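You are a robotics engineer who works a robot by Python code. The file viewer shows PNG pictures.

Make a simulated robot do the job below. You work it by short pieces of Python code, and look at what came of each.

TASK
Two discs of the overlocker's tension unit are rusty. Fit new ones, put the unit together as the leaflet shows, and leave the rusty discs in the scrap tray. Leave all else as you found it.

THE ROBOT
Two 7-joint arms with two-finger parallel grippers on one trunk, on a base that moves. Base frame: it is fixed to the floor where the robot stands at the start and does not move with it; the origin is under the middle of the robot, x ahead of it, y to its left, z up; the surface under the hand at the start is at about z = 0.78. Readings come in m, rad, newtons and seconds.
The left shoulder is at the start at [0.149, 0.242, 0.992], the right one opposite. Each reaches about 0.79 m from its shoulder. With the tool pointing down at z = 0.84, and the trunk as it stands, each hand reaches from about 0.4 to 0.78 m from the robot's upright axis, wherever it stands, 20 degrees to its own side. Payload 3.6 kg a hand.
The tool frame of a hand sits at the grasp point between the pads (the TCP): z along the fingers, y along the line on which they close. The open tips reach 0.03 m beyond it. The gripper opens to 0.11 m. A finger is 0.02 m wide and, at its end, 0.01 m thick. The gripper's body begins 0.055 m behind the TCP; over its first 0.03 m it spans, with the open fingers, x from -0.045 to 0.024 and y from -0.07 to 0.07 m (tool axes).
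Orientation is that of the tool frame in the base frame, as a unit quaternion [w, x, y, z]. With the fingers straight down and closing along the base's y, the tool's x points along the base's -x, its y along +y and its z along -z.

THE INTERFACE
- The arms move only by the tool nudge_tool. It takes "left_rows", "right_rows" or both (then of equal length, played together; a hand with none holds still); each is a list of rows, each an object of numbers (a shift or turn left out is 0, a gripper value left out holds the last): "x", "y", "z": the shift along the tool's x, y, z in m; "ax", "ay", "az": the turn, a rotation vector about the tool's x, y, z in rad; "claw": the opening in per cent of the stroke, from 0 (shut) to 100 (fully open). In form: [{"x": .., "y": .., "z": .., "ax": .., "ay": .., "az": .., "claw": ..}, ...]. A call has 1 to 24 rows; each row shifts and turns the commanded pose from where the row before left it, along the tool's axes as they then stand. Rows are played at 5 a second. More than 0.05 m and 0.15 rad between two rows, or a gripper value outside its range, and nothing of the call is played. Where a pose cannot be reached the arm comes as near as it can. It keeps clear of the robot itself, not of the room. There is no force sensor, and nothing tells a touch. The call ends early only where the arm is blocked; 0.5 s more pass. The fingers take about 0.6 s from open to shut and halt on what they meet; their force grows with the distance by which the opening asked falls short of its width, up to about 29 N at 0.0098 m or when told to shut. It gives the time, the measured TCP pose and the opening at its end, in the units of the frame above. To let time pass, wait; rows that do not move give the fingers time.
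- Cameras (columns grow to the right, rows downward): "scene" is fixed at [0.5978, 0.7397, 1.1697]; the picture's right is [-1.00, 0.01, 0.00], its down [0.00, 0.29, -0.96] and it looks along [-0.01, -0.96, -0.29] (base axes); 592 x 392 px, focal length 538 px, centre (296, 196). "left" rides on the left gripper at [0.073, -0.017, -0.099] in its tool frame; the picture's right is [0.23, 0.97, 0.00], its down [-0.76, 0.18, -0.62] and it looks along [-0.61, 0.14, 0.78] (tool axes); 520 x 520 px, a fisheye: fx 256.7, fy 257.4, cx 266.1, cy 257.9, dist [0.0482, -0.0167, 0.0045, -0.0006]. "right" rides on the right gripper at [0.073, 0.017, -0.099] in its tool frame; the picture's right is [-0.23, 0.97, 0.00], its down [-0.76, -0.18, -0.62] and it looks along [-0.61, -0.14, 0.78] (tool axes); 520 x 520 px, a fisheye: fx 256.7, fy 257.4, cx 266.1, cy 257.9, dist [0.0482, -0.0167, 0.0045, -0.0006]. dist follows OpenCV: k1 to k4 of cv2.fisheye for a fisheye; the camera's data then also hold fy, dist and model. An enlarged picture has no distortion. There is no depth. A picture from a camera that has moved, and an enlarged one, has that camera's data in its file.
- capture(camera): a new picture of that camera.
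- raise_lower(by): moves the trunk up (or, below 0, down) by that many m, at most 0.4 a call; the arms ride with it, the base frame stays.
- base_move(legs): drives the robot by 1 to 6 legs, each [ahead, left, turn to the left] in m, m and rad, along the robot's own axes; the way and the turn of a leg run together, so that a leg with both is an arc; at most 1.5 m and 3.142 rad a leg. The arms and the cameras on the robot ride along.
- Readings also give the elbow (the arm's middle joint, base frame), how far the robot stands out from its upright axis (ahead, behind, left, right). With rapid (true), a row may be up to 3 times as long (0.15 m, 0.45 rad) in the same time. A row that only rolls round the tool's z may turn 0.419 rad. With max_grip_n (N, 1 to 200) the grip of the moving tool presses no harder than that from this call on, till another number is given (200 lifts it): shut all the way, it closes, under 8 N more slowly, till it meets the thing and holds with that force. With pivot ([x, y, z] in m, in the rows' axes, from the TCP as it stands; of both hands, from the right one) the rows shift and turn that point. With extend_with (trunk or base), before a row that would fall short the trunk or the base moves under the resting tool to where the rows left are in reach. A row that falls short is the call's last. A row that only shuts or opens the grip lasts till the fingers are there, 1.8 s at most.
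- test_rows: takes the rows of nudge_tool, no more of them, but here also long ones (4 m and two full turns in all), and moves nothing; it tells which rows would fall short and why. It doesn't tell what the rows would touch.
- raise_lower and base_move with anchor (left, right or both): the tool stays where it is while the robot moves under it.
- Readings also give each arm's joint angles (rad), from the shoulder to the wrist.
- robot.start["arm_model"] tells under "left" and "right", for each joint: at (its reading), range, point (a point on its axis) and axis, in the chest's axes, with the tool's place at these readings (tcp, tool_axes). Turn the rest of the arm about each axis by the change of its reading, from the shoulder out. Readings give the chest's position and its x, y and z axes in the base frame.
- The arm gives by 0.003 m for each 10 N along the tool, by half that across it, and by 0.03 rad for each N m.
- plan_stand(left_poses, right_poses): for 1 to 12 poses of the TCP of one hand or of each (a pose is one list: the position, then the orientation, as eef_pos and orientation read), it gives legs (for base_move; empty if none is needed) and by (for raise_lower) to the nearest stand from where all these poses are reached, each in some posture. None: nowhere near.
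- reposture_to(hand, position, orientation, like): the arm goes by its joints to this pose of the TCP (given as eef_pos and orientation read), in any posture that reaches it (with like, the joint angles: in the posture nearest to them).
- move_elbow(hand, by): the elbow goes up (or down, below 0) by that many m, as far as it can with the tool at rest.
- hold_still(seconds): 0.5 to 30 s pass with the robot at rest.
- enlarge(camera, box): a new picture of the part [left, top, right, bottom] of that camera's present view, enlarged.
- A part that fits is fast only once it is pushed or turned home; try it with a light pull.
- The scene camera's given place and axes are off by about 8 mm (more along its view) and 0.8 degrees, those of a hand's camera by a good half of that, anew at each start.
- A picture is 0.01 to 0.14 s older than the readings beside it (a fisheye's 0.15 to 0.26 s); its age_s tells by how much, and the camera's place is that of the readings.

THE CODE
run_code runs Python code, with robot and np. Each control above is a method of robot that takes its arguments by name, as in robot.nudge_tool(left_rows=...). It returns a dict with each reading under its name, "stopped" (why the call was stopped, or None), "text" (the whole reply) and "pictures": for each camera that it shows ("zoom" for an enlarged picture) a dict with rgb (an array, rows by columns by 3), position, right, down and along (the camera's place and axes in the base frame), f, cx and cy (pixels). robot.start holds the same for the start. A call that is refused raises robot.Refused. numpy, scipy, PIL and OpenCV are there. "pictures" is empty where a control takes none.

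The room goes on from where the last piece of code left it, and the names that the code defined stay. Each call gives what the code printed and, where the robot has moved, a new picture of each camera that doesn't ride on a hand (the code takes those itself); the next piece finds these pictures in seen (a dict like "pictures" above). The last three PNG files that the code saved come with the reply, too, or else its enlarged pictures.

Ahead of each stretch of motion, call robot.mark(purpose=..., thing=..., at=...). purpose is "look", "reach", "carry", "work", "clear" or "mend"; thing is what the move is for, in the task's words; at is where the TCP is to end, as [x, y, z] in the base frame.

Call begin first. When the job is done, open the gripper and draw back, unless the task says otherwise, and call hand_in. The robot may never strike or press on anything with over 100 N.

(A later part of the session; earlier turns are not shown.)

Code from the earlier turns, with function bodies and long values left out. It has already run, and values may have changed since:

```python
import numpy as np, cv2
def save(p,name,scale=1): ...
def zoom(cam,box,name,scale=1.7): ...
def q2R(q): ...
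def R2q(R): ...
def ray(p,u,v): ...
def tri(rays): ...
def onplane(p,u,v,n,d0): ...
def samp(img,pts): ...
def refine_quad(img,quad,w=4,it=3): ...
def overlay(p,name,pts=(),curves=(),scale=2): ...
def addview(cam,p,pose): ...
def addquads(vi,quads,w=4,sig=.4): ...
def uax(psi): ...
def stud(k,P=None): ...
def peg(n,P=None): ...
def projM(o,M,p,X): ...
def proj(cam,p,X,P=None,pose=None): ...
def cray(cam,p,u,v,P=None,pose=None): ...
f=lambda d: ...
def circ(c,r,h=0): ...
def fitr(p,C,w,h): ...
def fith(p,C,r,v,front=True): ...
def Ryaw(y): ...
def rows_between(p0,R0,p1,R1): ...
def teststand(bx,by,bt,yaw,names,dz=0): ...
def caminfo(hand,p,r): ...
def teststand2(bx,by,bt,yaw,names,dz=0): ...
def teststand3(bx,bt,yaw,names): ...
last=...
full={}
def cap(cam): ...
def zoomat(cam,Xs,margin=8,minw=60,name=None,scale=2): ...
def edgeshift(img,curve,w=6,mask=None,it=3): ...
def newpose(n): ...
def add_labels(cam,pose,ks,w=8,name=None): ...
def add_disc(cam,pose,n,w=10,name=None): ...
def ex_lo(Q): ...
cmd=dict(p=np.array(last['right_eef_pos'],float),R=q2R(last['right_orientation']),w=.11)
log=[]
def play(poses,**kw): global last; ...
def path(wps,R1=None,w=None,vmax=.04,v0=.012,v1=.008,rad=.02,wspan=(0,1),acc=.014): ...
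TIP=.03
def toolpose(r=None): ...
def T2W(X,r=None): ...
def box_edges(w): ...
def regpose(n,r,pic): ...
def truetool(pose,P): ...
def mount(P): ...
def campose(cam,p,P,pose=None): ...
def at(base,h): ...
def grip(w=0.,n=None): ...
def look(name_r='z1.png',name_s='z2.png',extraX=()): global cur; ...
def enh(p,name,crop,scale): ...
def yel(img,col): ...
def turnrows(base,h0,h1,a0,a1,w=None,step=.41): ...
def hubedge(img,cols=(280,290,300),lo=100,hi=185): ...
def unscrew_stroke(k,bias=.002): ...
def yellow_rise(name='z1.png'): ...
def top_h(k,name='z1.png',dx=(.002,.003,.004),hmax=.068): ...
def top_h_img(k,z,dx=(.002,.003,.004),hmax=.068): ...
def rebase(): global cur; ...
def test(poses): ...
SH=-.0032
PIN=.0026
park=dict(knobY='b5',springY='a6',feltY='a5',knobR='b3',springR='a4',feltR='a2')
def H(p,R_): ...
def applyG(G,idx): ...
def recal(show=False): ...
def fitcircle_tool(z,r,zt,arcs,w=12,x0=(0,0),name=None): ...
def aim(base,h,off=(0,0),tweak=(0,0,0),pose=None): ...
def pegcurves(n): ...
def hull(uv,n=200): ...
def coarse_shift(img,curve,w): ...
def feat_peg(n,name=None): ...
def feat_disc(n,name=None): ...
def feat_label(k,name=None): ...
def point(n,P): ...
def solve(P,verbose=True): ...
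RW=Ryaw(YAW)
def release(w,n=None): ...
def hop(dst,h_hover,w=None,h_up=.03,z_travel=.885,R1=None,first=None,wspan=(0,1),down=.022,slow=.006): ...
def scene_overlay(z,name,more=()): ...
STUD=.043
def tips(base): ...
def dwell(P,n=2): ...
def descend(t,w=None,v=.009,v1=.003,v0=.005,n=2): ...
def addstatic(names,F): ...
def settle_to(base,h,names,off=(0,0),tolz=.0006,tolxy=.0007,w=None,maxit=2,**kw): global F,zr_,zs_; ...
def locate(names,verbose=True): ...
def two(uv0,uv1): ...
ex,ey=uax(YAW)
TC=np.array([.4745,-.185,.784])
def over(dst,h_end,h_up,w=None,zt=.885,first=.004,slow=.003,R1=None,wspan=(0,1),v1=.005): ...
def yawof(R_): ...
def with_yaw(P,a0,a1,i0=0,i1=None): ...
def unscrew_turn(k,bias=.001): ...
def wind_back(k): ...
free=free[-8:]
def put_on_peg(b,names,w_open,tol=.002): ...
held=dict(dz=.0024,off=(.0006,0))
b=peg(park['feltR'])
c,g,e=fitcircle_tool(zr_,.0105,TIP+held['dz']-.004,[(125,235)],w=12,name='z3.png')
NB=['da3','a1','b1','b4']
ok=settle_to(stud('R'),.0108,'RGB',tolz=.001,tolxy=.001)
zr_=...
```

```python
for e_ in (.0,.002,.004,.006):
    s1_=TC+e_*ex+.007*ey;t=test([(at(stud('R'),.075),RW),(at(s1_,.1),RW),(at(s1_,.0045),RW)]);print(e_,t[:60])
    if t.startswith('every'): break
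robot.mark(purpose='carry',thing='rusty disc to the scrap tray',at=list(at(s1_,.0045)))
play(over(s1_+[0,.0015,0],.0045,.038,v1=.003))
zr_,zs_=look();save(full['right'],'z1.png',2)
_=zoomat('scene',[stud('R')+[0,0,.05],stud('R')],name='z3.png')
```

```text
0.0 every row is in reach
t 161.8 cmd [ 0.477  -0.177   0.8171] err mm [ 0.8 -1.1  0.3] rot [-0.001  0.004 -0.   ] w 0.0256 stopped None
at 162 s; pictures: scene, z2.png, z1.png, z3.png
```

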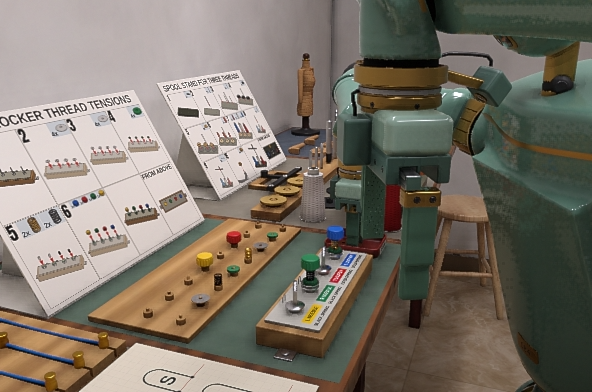

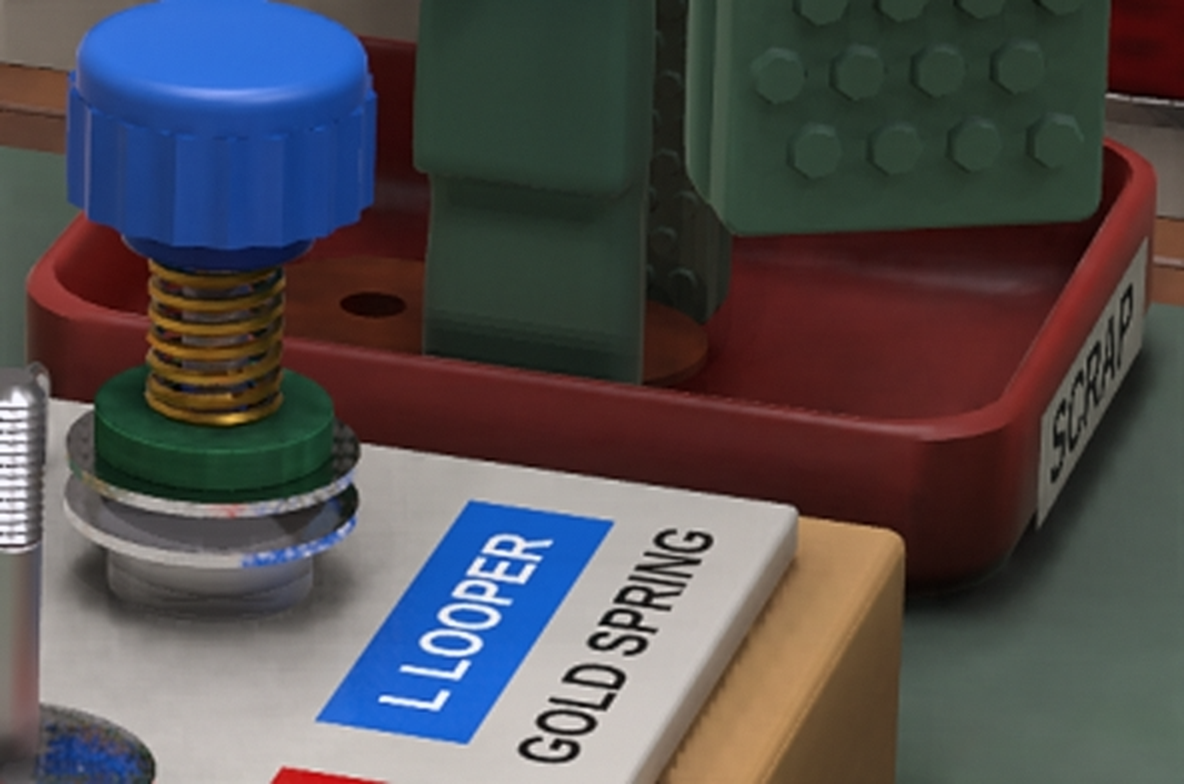

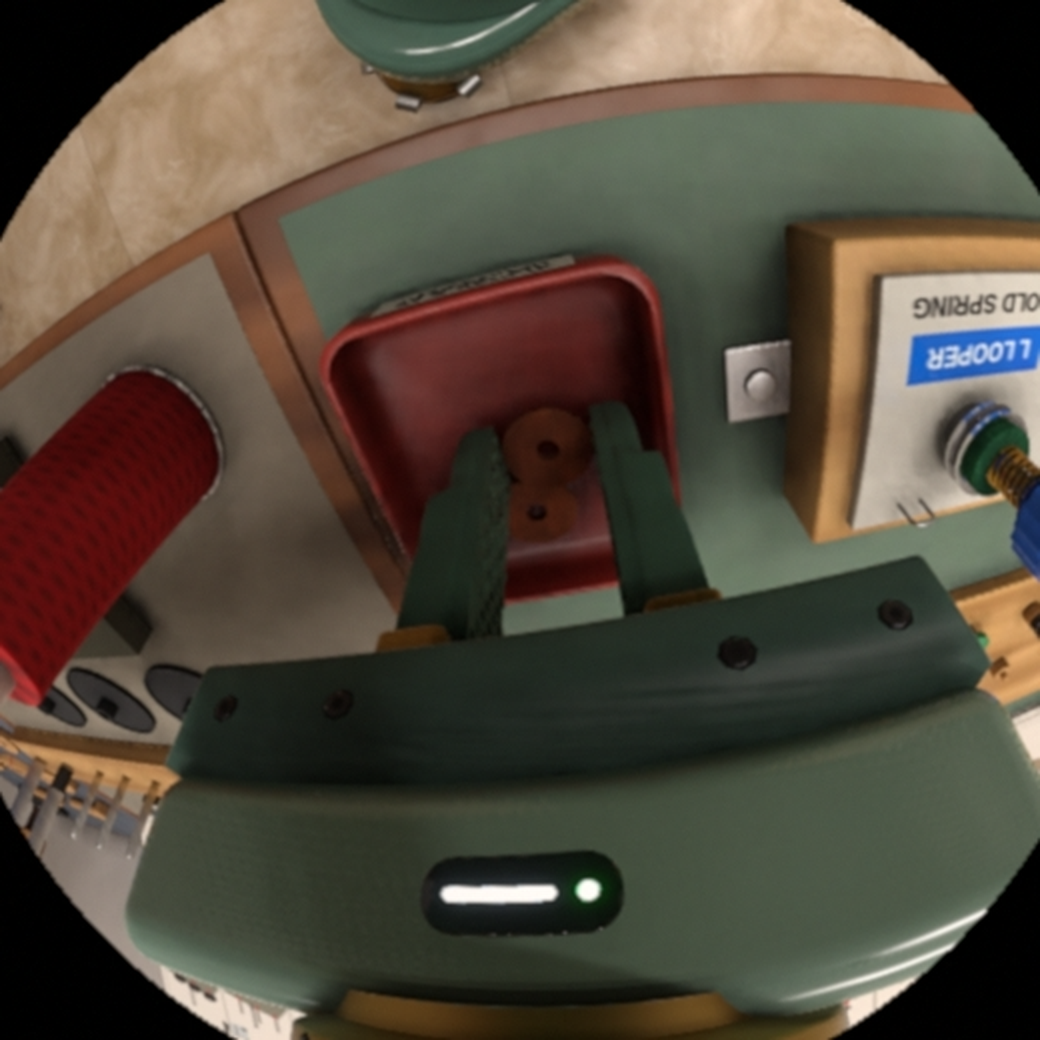

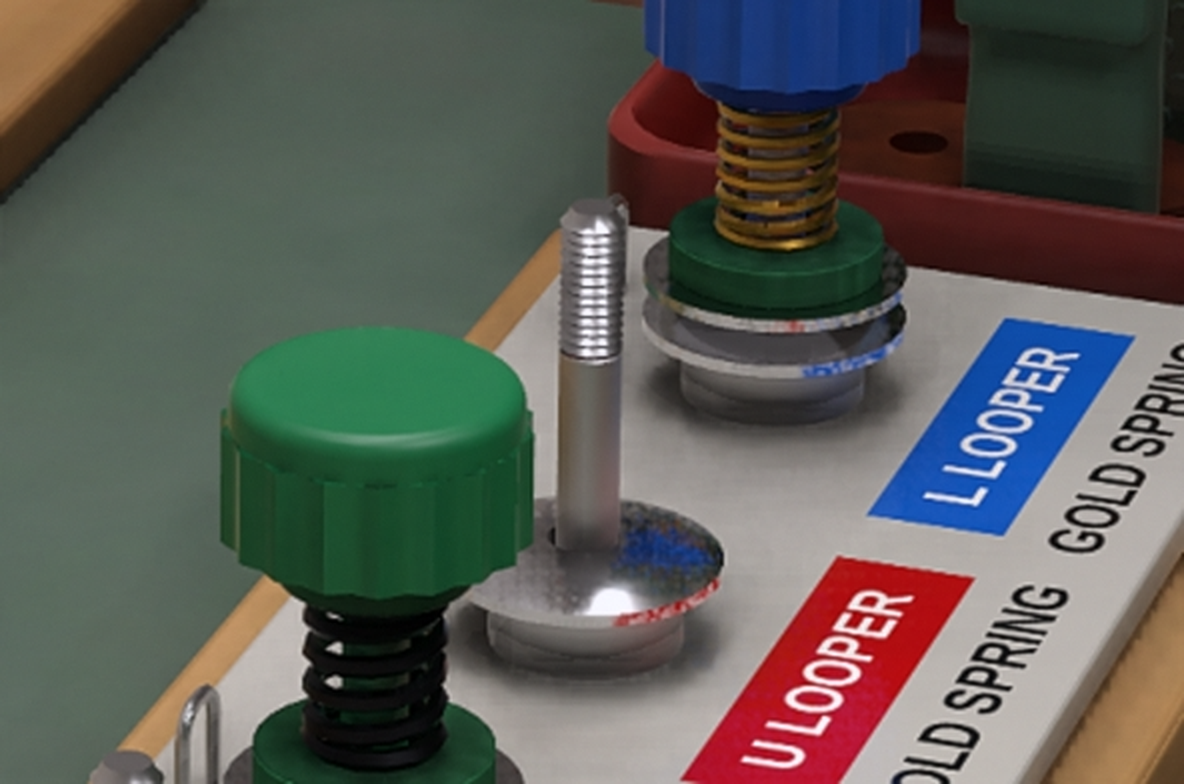

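```python
robot.mark(purpose='clear',thing='rusty disc',at=list(cmd['p']+[0,0,.04]))
release(.031)
b=peg('a3')
robot.mark(purpose='reach',thing='new disc',at=list(at(b,-.0027)))
play(dwell(over(b,.007,.02,w=.035,zt=.845,first=.006,slow=.006,v1=.004)));free.append(len(log)-1)
zr_,zs_=look(extraX=[b]);NB=['da3','a1','b1','b2','b4','a8'];F=locate(NB);print(tips(b))
ok=settle_to(b,-.0026,NB,tolz=.0009,tolxy=.001)
_=zoom('scene',[335,225,395,265],'z3.png',2)
```

```text
t 162.5 cmd [ 0.477  -0.177   0.8171] err mm [1.7 0.2 1. ] rot [-0.001  0.004 -0.   ] w 0.0307 stopped None
t 165.3 cmd [ 0.6473 -0.1514  0.8381] err mm [ 0.1 -0.6  0.9] rot [ 0.001 -0.004  0.004] w 0.0348 stopped None
no a8 the box must be [left, top, right, botto
 locate corr [-1.03 -0.    1.05] n 4 dropped 1 res 0.8 tip err vs cmd [-0.8 -0.4  1.9]
[ 0.0006 -0.0006  0.0089]
t 166.4 cmd [ 0.648  -0.151   0.8266] err mm [-0.7 -1.2  1.1] rot [ 0.001 -0.004  0.004] w 0.0348 stopped None
no a8 529 is not a number from 0 to 520
 locate corr [0.68 0.07 0.37] n 4 dropped 1 res 1.0 tip err vs cmd [-0.2 -1.   1.5]
 off by [-0.76 -0.31 -0.45]
at 166 s; pictures: scene, z1.png, z2.png, z3.png
```

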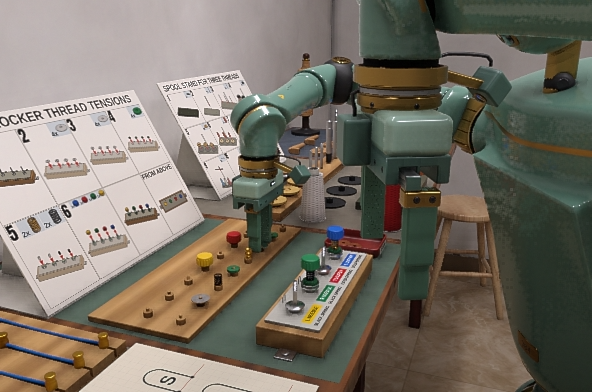

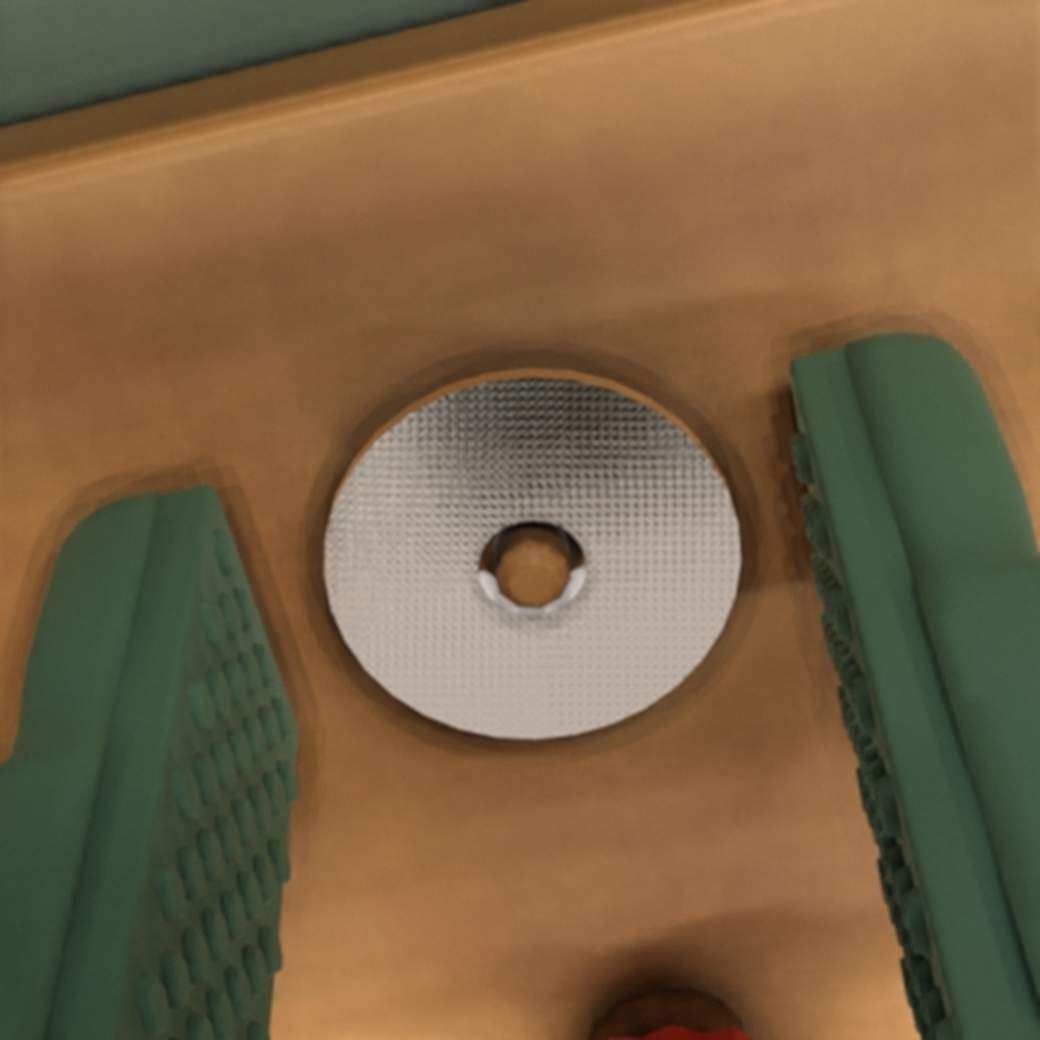

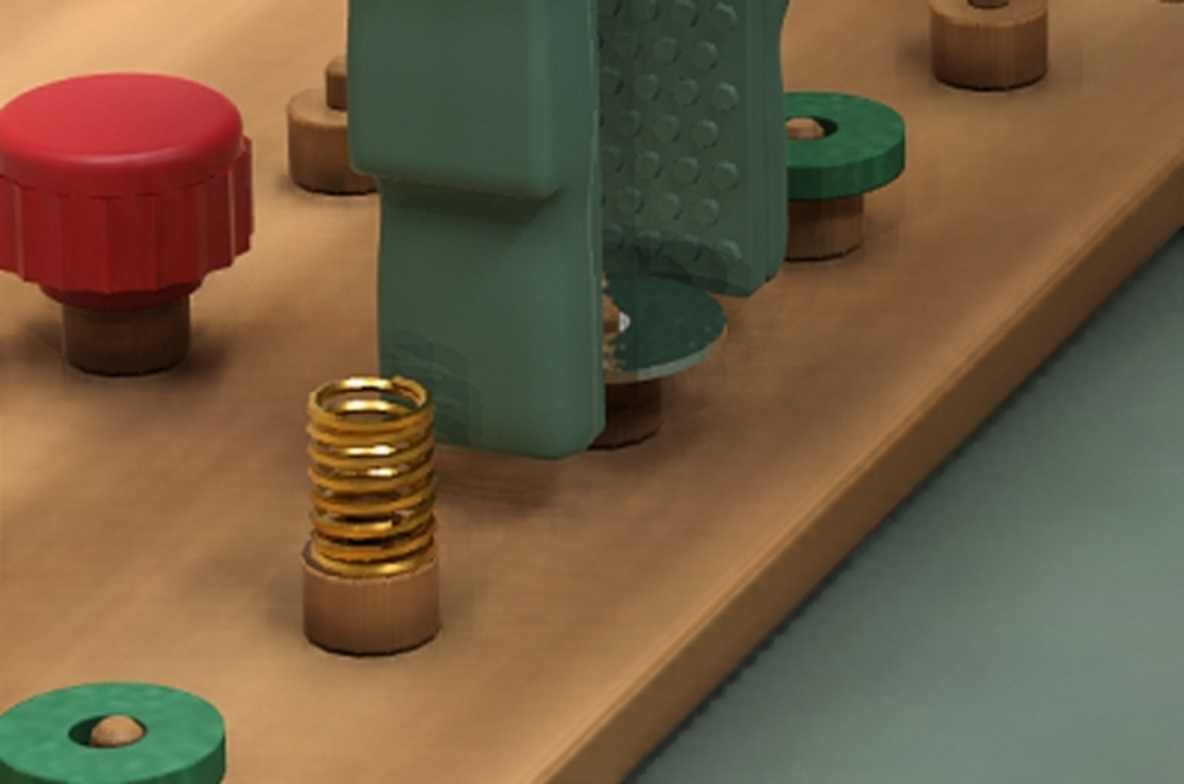

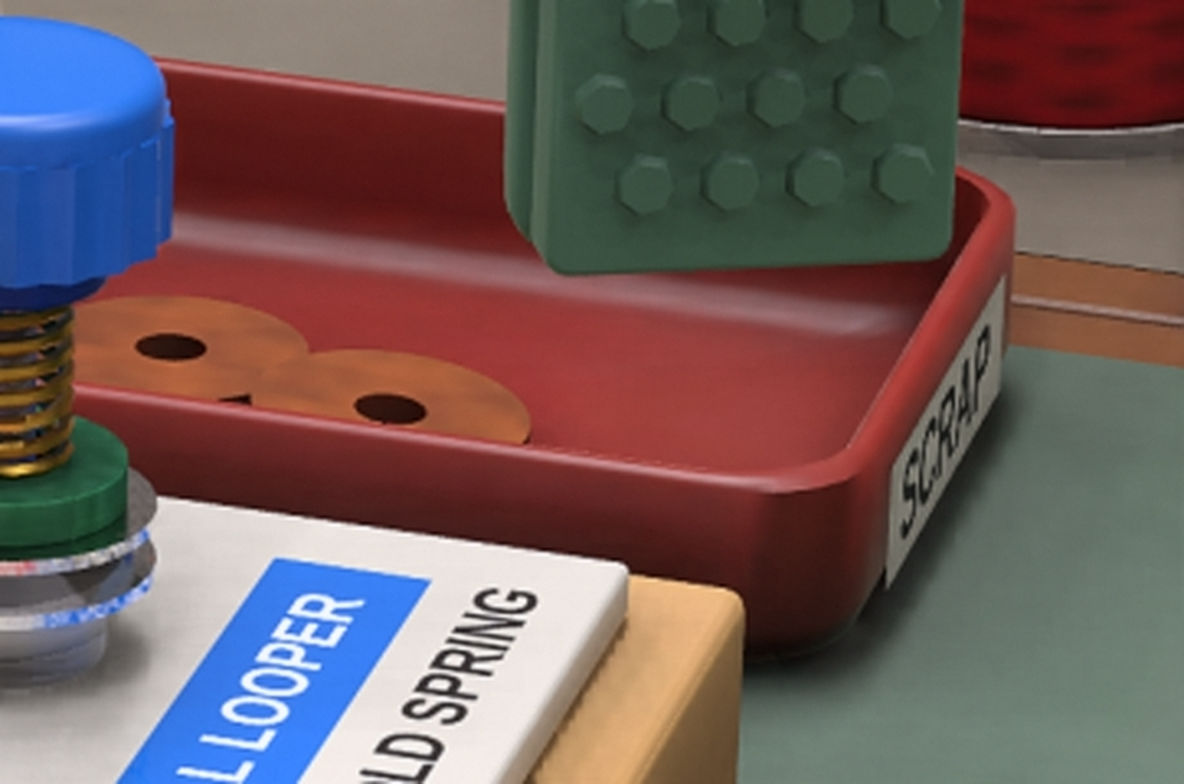

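```python
grip(0.,14)
zr_,zs_=look(extraX=[b]);F=locate(['a1','b1','b2','b4']);t2=tips(b);print(t2)
held=dict(top=.0028)    # the disc's top face over the tips
c,g,e=fitcircle_tool(zr_,.013,TIP-held['top'],[(120,240)],w=14);print(c,g,e);held['off']=(c[0],c[1])
free=free[-7:];recal()
s_=stud('R')
robot.mark(purpose='carry',thing='new disc onto the red stud',at=list(at(s_,.0105)))
play(dwell(over(s_-RW[:,:2]@np.array(held['off']),STUD+.004+.003-held['top'],.012,zt=.882,v1=.003)));free.append(len(log)-1)
zr_,zs_=look(extraX=[s_]);F=locate('RGB');print(tips(s_))
c,g,e=fitcircle_tool(zr_,.013,TIP-held['top'],[(120,240)],w=14,name='z3.png');print(c,g,e)
```

```text
t 167.2 cmd [ 0.648  -0.151   0.8266] err mm [-0.7 -1.1  1.2] rot [ 0.002 -0.002  0.004] w 0.0255 stopped None
 locate corr [ 0.16 -0.03  0.79] n 3 dropped 1 res 0.4 tip err vs cmd [-0.7 -1.   2. ]
[-0.0002 -0.0005 -0.0025]
[ 0.0005 -0.0001  0.0272] 0.04 0.23
recal [ 0.  -2.5  0.1 -0.  -0.3  0.7]
t 170.4 cmd [ 0.5464 -0.0123  0.8897] err mm [-0.3 -0.4  0. ] rot [ 0.002 -0.002  0.004] w 0.0255 stopped None
 locate corr [-0.44  0.53  0.63] n 12 dropped 0 res 1.3 tip err vs cmd [-0.4  0.4  0.4]
[-0.      0.0004  0.0476]
[ 0.0005 -0.0001  0.0272] 0.04 0.23
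at 170 s; pictures: scene, z1.png, z2.png, z3.png
```

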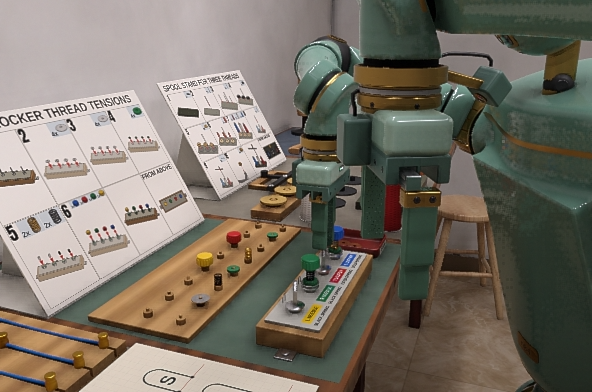

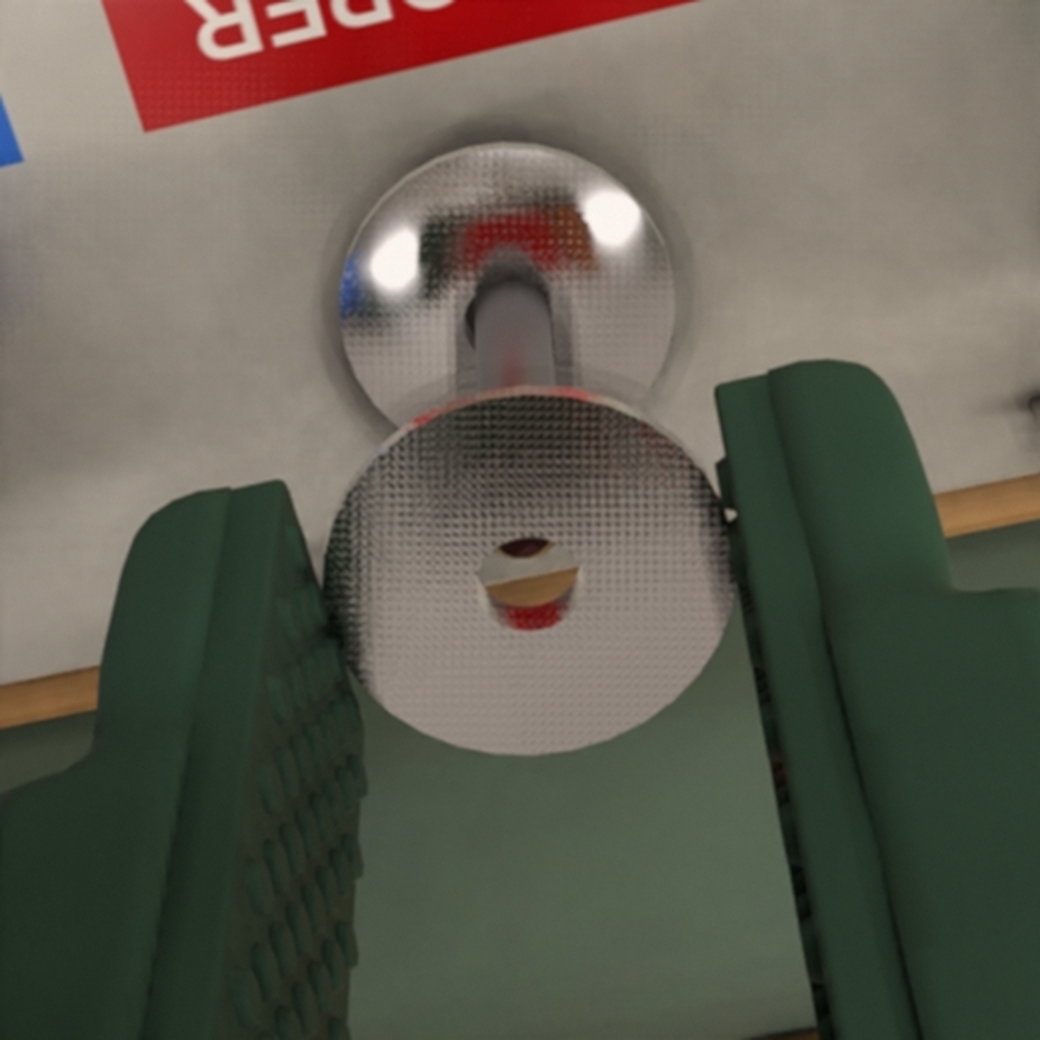

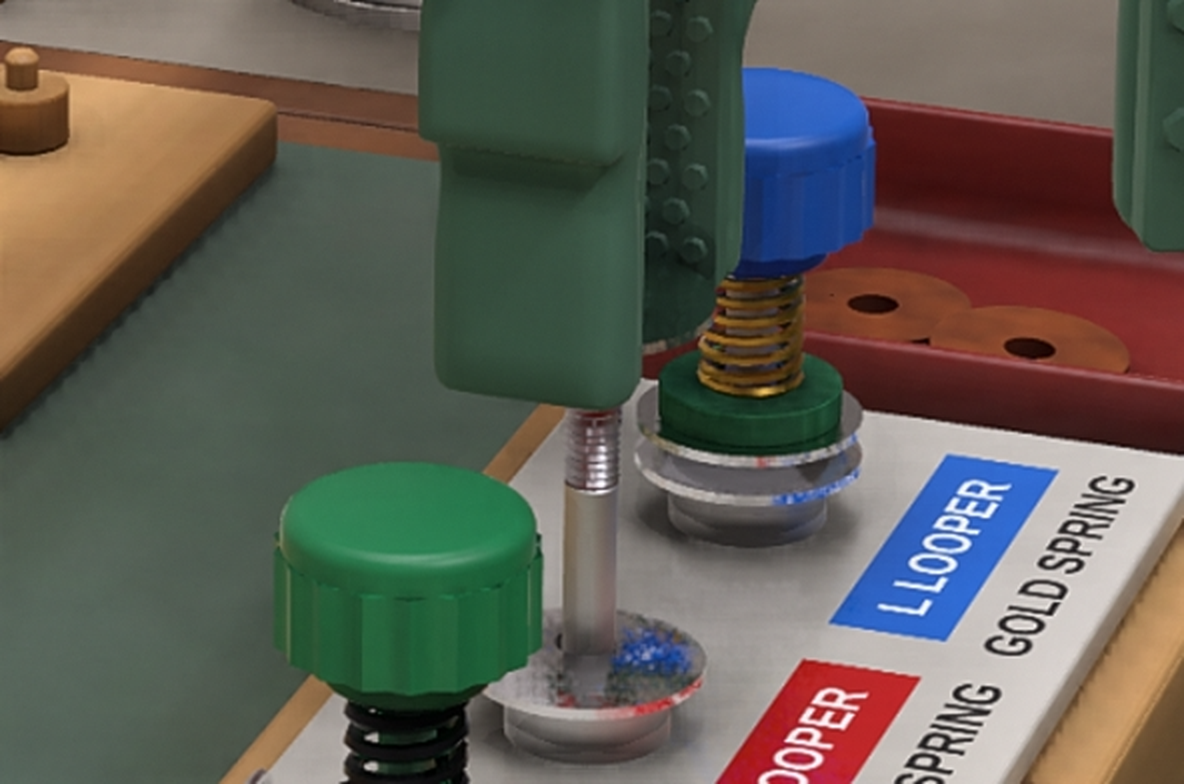

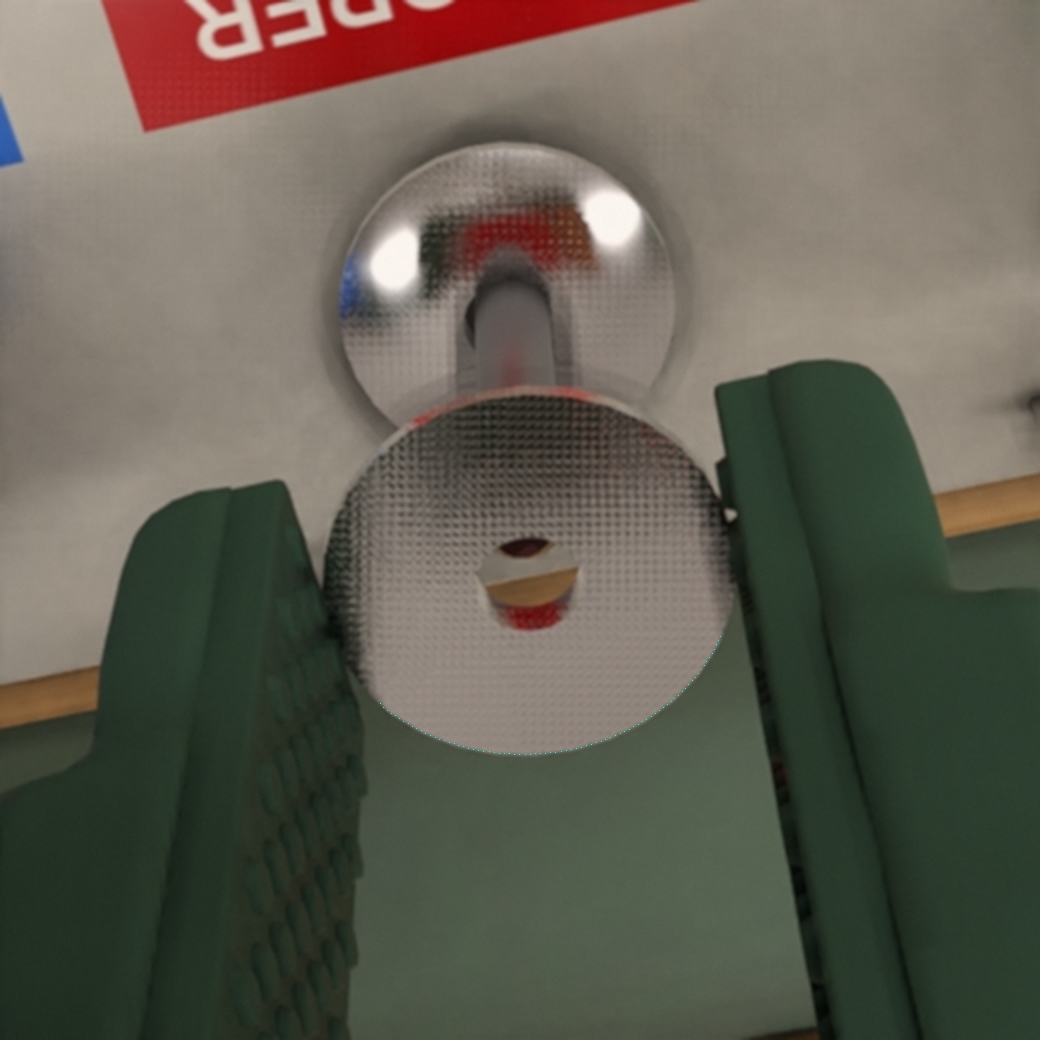

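```python
descend(aim(s_,.039-held['top'],held['off']),v=.004,v0=.002,v1=.003,n=1)
zr_,zs_=look(extraX=[s_]);F=locate('RGB');print(tips(s_))
c,g,e=fitcircle_tool(zr_,.013,TIP-held['top'],[(120,160),(200,240)],w=14);print(c,g,e)
```

```text
t 171.6 cmd [ 0.5468 -0.0127  0.8782] err mm [0.  0.2 0.9] rot [0.002 0.002 0.002] w 0.0255 stopped None
 locate corr [-0.1  -0.21  0.5 ] n 12 dropped 0 res 0.9 tip err vs cmd [-0.1 -0.   1.2]
[-0.0009 -0.0002  0.0369]
[ 0.0011 -0.0001  0.0272] 0.26 0.1
at 172 s; pictures: scene, z1.png, z2.png
```

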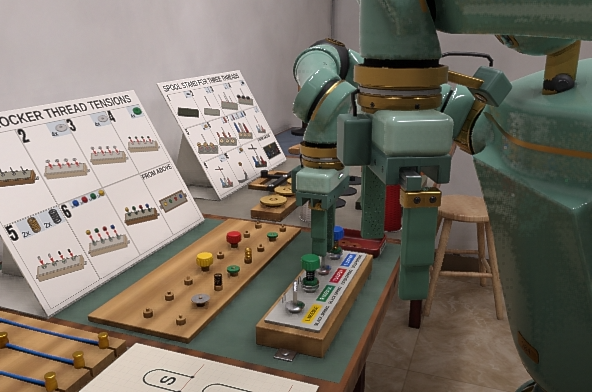

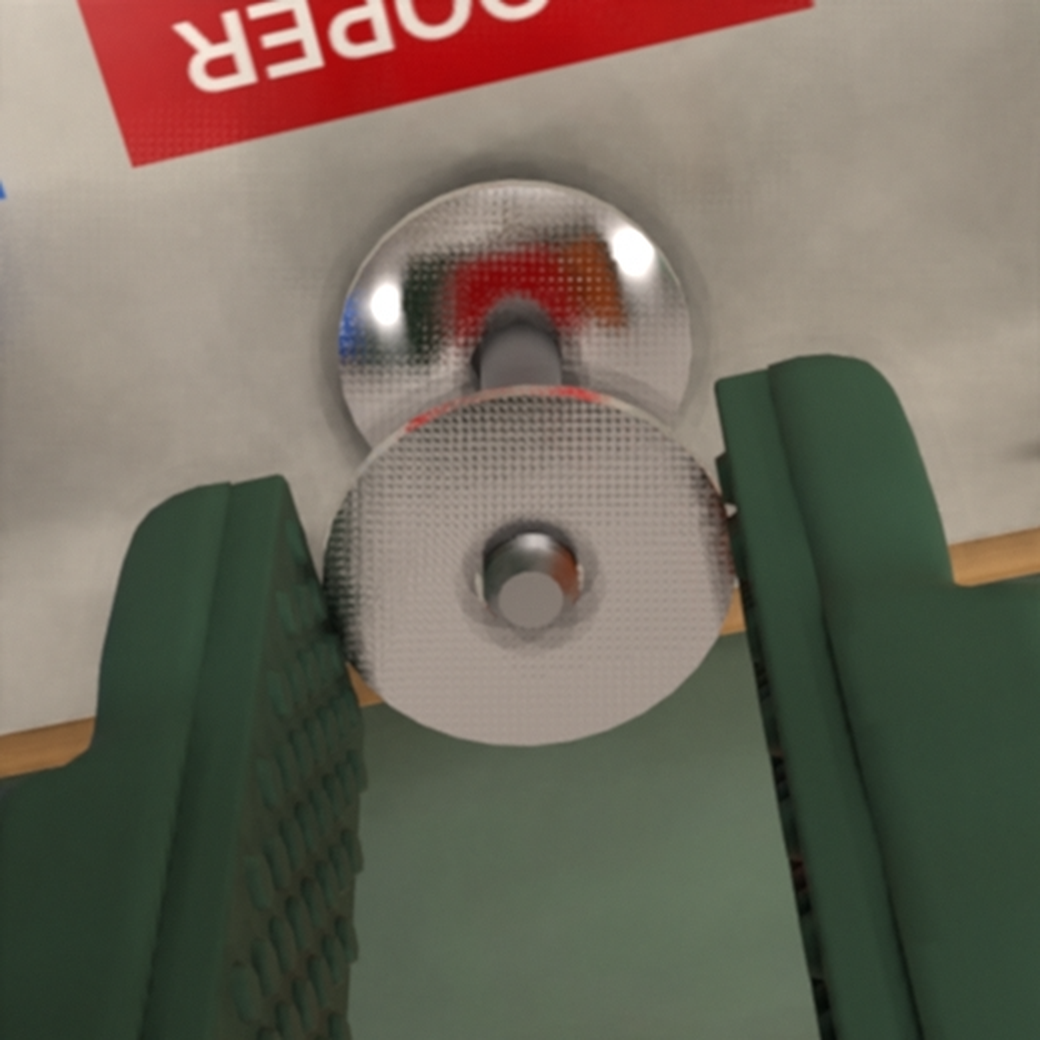

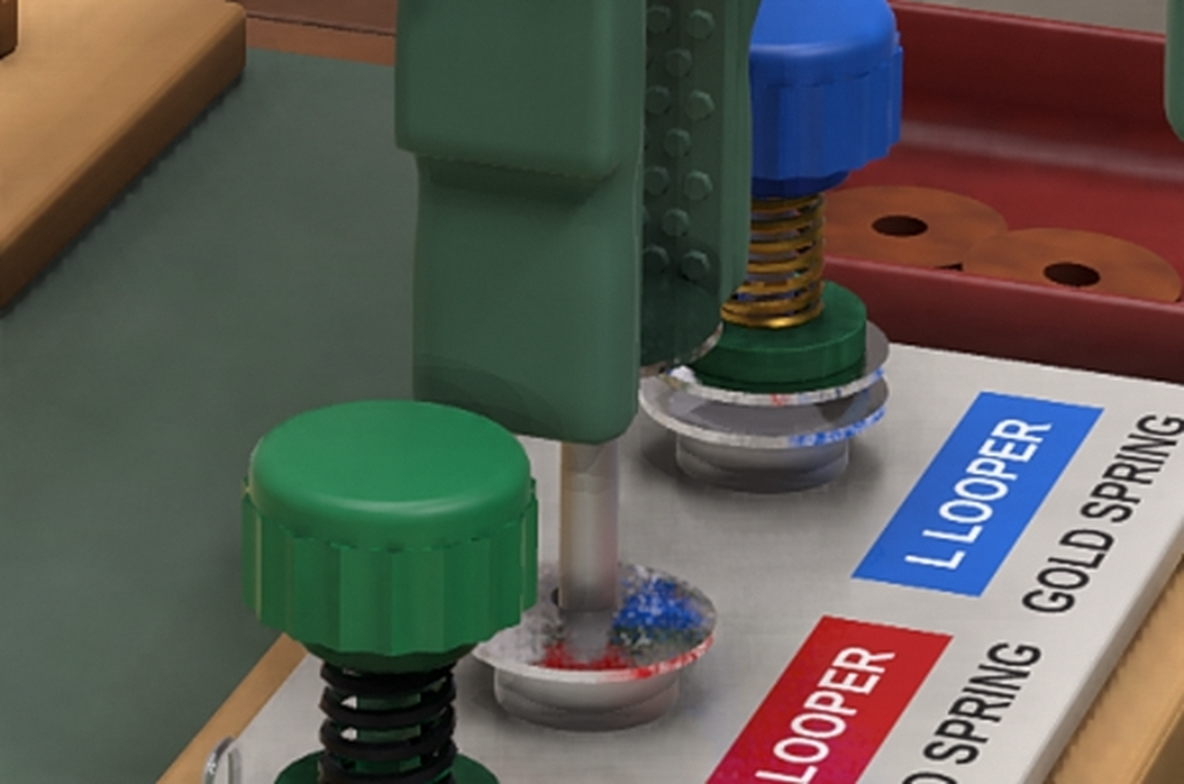

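```python
descend(aim(s_,.0136-held['top'],(.0007,-.0001)),v=.008,v0=.004,v1=.003,n=1)
zr_,zs_=look(extraX=[s_]);F=locate('RGB');t_=tips(s_);print(t_)
assert t_[2]<.0125
robot.mark(purpose='clear',thing='new disc on the red stud',at=list(cmd['p']+[0,0,.04]))
release(.034)
b=peg('a7')
print(test([(at(s_,.07),RW),(at(b,.05),RW),(at(b,-.003),RW)]))
robot.mark(purpose='reach',thing='second new disc',at=list(at(b,-.0027)))
P=path([cmd['p']+[0,0,.04],at(s_,.068),at((s_+b)/2*[1,1,0]+[0,0,s_[2]],.068),at(b,.04),at(b,.007)],RW,.035,v0=.006,v1=.004,acc=.008,rad=.025)
play(dwell(P));free.append(len(log)-1)
zr_,zs_=look(extraX=[b]);NB=['da7','a8','b8','b6','b4','a3'];F=locate(NB);print(tips(b))
_=zoomat('scene',[stud('R')+[0,0,.05],stud('R')],name='z3.png')
```

```text
t 173.0 cmd [ 0.5467 -0.0124  0.8521] err mm [-1.3  1.2  1. ] rot [-0.003 -0.006  0.002] w 0.0255 stopped None
 locate corr [ 0.01 -0.64  0.67] n 12 dropped 0 res 0.6 tip err vs cmd [-1.1  0.3  1.5]
[0.0003 0.0001 0.0112]
t 173.7 cmd [ 0.5467 -0.0124  0.8521] err mm [-1.1  1.3 -1. ] rot [-0.001  0.006 -0.   ] w 0.0343 stopped None
every row is in reach
t 176.6 cmd [0.7227 0.0424 0.8381] err mm [ 1.2 -1.   0.2] rot [-0.001  0.006 -0.   ] w 0.0343 stopped None
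 locate corr [-0.95  0.85  0.83] n 5 dropped 1 res 1.4 tip err vs cmd [-0.1 -0.1  0.6]
[ 0.     -0.0002  0.0076]
at 177 s; pictures: scene, z1.png, z2.png, z3.png
```

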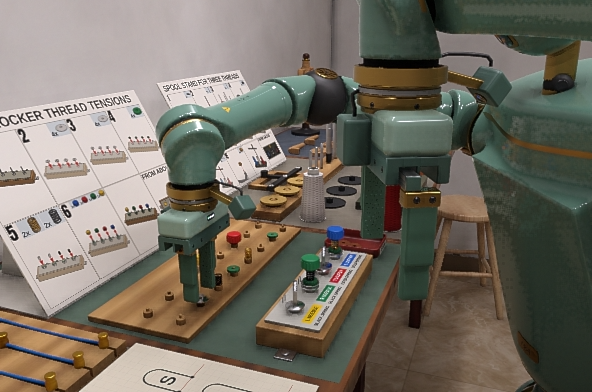

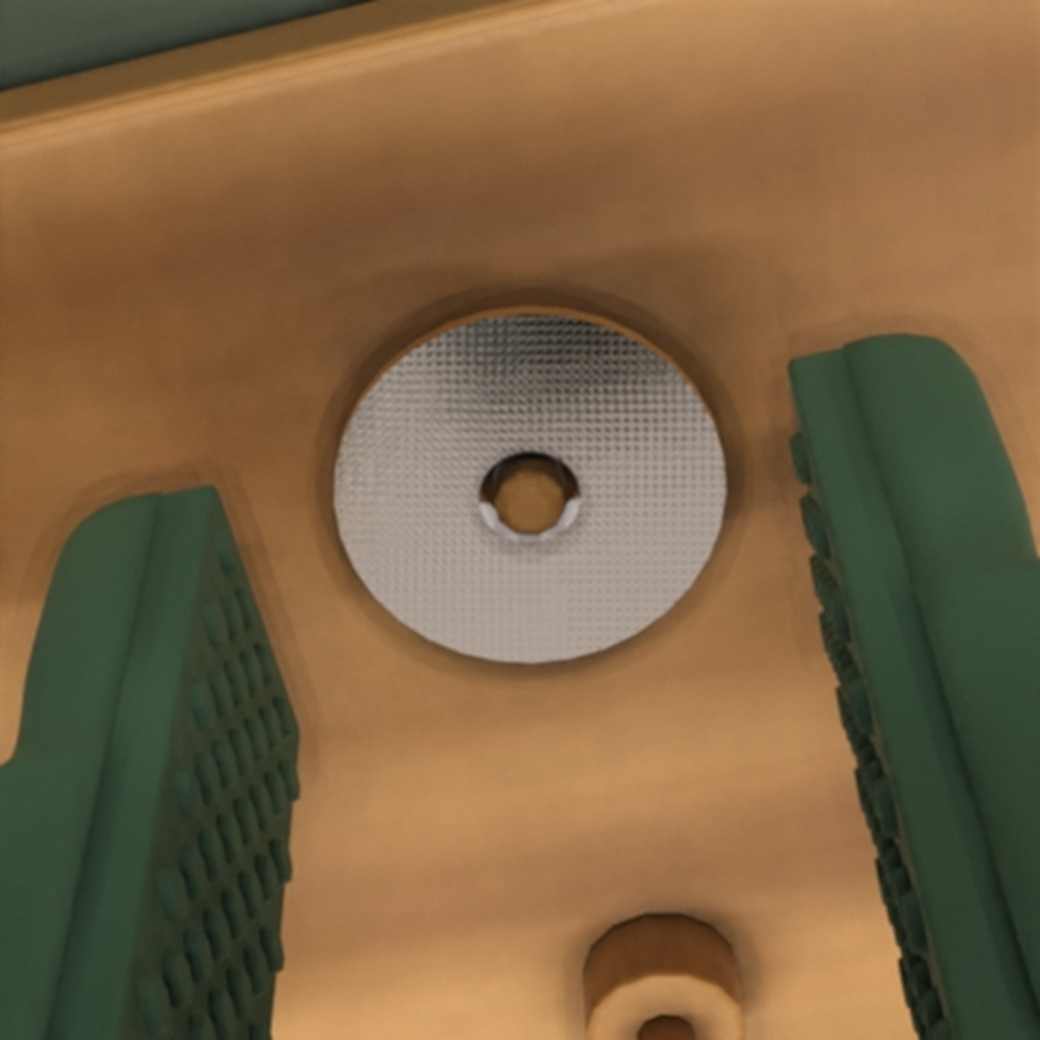

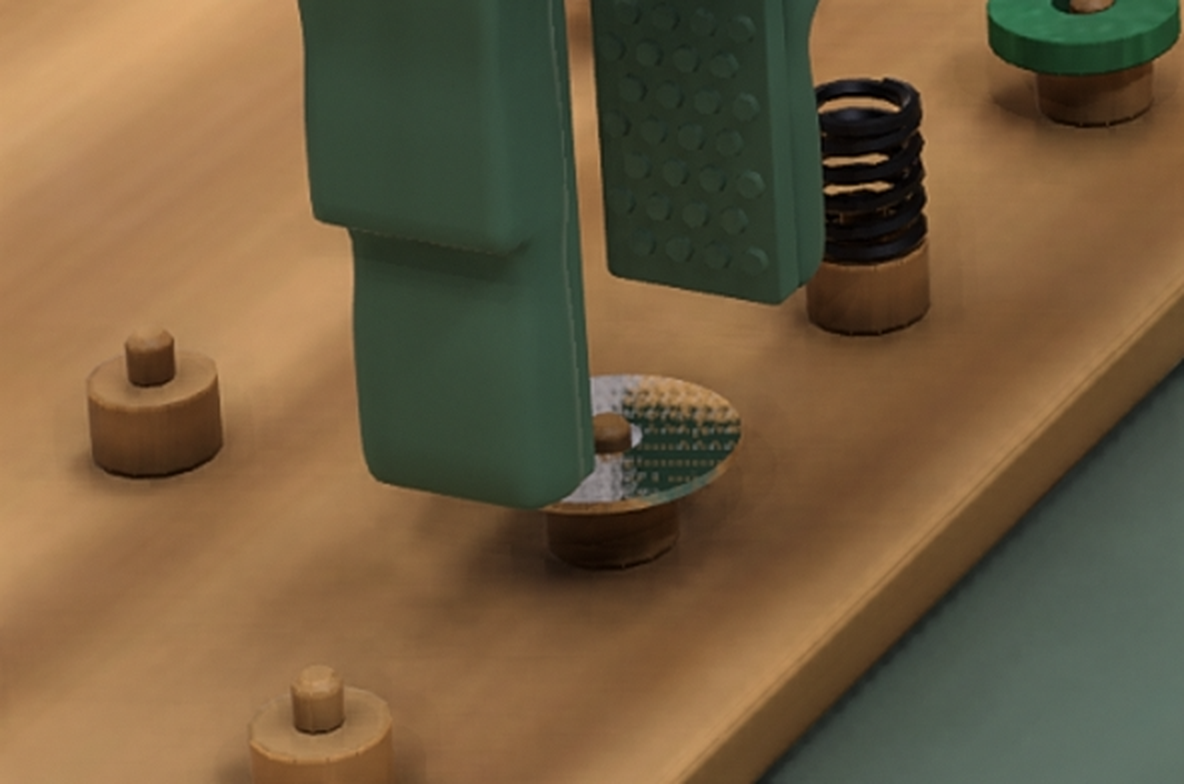

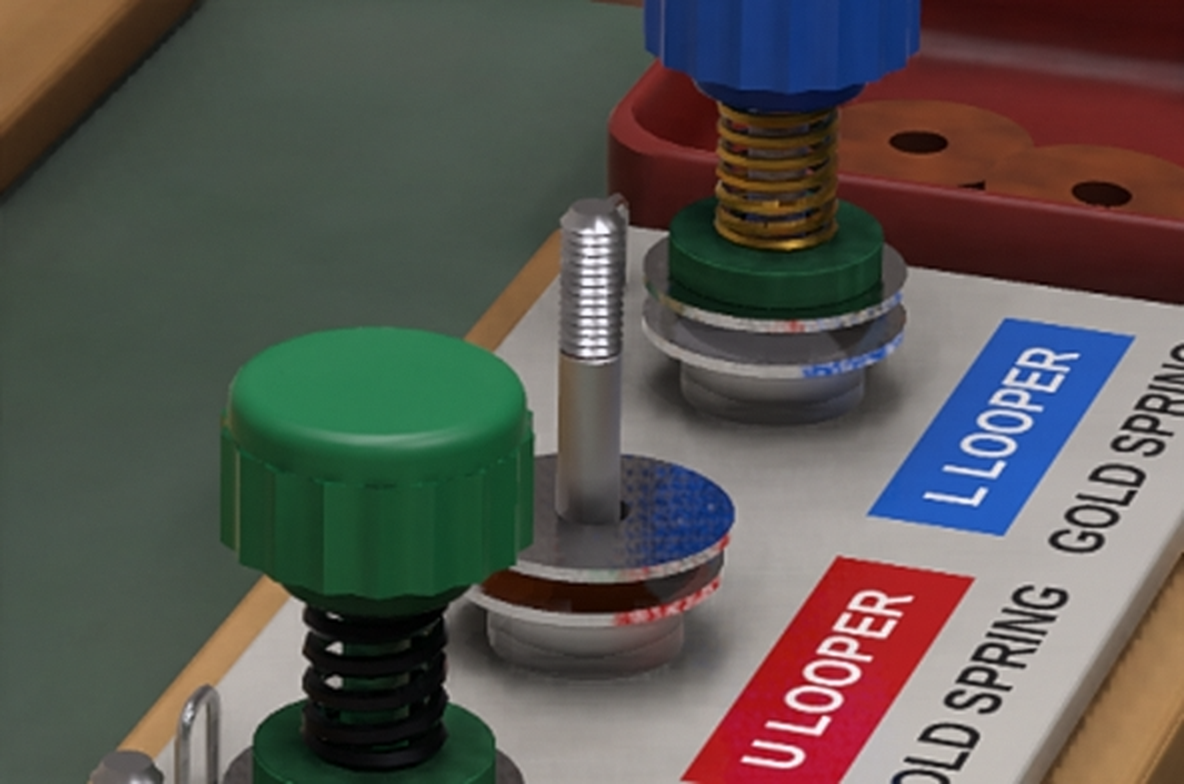

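```python
ok=settle_to(b,-.0026,NB,tolz=.0009,tolxy=.0012)
assert ok
t1=tips(b)
grip(0.,14)
zr_,zs_=look(extraX=[b]);F=locate(NB[1:]);t2=tips(b);print(t2)
held=dict(top=-.0002-(t1[2]+t2[2])/2)
c,g,e=fitcircle_tool(zr_,.013,TIP-held['top'],[(120,240)],w=14);print(c,g,e,held);held['off']=(c[0],c[1])
assert .024<last['right_gripper_width']<.027
free=free[-7:];recal()
s_=stud('Y')
robot.mark(purpose='carry',thing='new disc onto the yellow stud',at=list(at(s_,.0105)))
play(dwell(hop(s_-RW[:,:2]@np.array(held['off']),STUD+.004+.003-held['top'],h_up=.012,first=.004,slow=.004,z_travel=.878,down=.018)));free.append(len(log)-1)
zr_,zs_=look(extraX=[s_]);F=locate('YGR');print(tips(s_))
c,g,e=fitcircle_tool(zr_,.013,TIP-held['top'],[(120,240)],w=14,name='z3.png');print(c,g,e)
```

```text
t 177.7 cmd [0.7228 0.0425 0.8279] err mm [1.  0.6 1.4] rot [-0.001  0.004 -0.   ] w 0.0343 stopped None
 locate corr [-0.19 -0.54  0.27] n 5 dropped 1 res 1.6 tip err vs cmd [ 0.7 -0.2  1.7]
 off by [-0.76  0.27  1.03]
t 178.4 cmd [0.722  0.0426 0.8268] err mm [-0.2  0.4  0.8] rot [-0.001  0.004 -0.   ] w 0.0343 stopped None
 locate corr [0.51 0.86 1.46] n 5 dropped 1 res 2.0 tip err vs cmd [0.1 1.1 2. ]
 off by [1.06 0.98 0.36]
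t 179.4 cmd [0.722  0.0426 0.8268] err mm [-0.6  0.8  1.2] rot [-0.003 -0.004 -0.   ] w 0.0253 stopped None
 locate corr [0.13 0.11 0.35] n 4 dropped 1 res 1.1 tip err vs cmd [-0.4  0.7  1.5]
[ 0.0013  0.0004 -0.0028]
[-0.0013  0.0001  0.0277] -0.04 0.21 {'top': np.float64(0.0023106226261423225)}
recal [-0.3 -0.1  0.6 -0.1 -0.2  0.2]
t 182.1 cmd [0.5882 0.0999 0.8901] err mm [ 0.4 -0.8 -0.2] rot [-0.003 -0.004 -0.   ] w 0.0253 stopped None
 locate corr [-0.95  0.39 -0.09] n 12 dropped 0 res 0.5 tip err vs cmd [-0.5 -0.3 -0.5]
[ 0.0017 -0.0006  0.0472]
[-0.0012  0.0001  0.0277] 0.0 0.2
at 182 s; pictures: scene, z1.png, z2.png, z3.png
```

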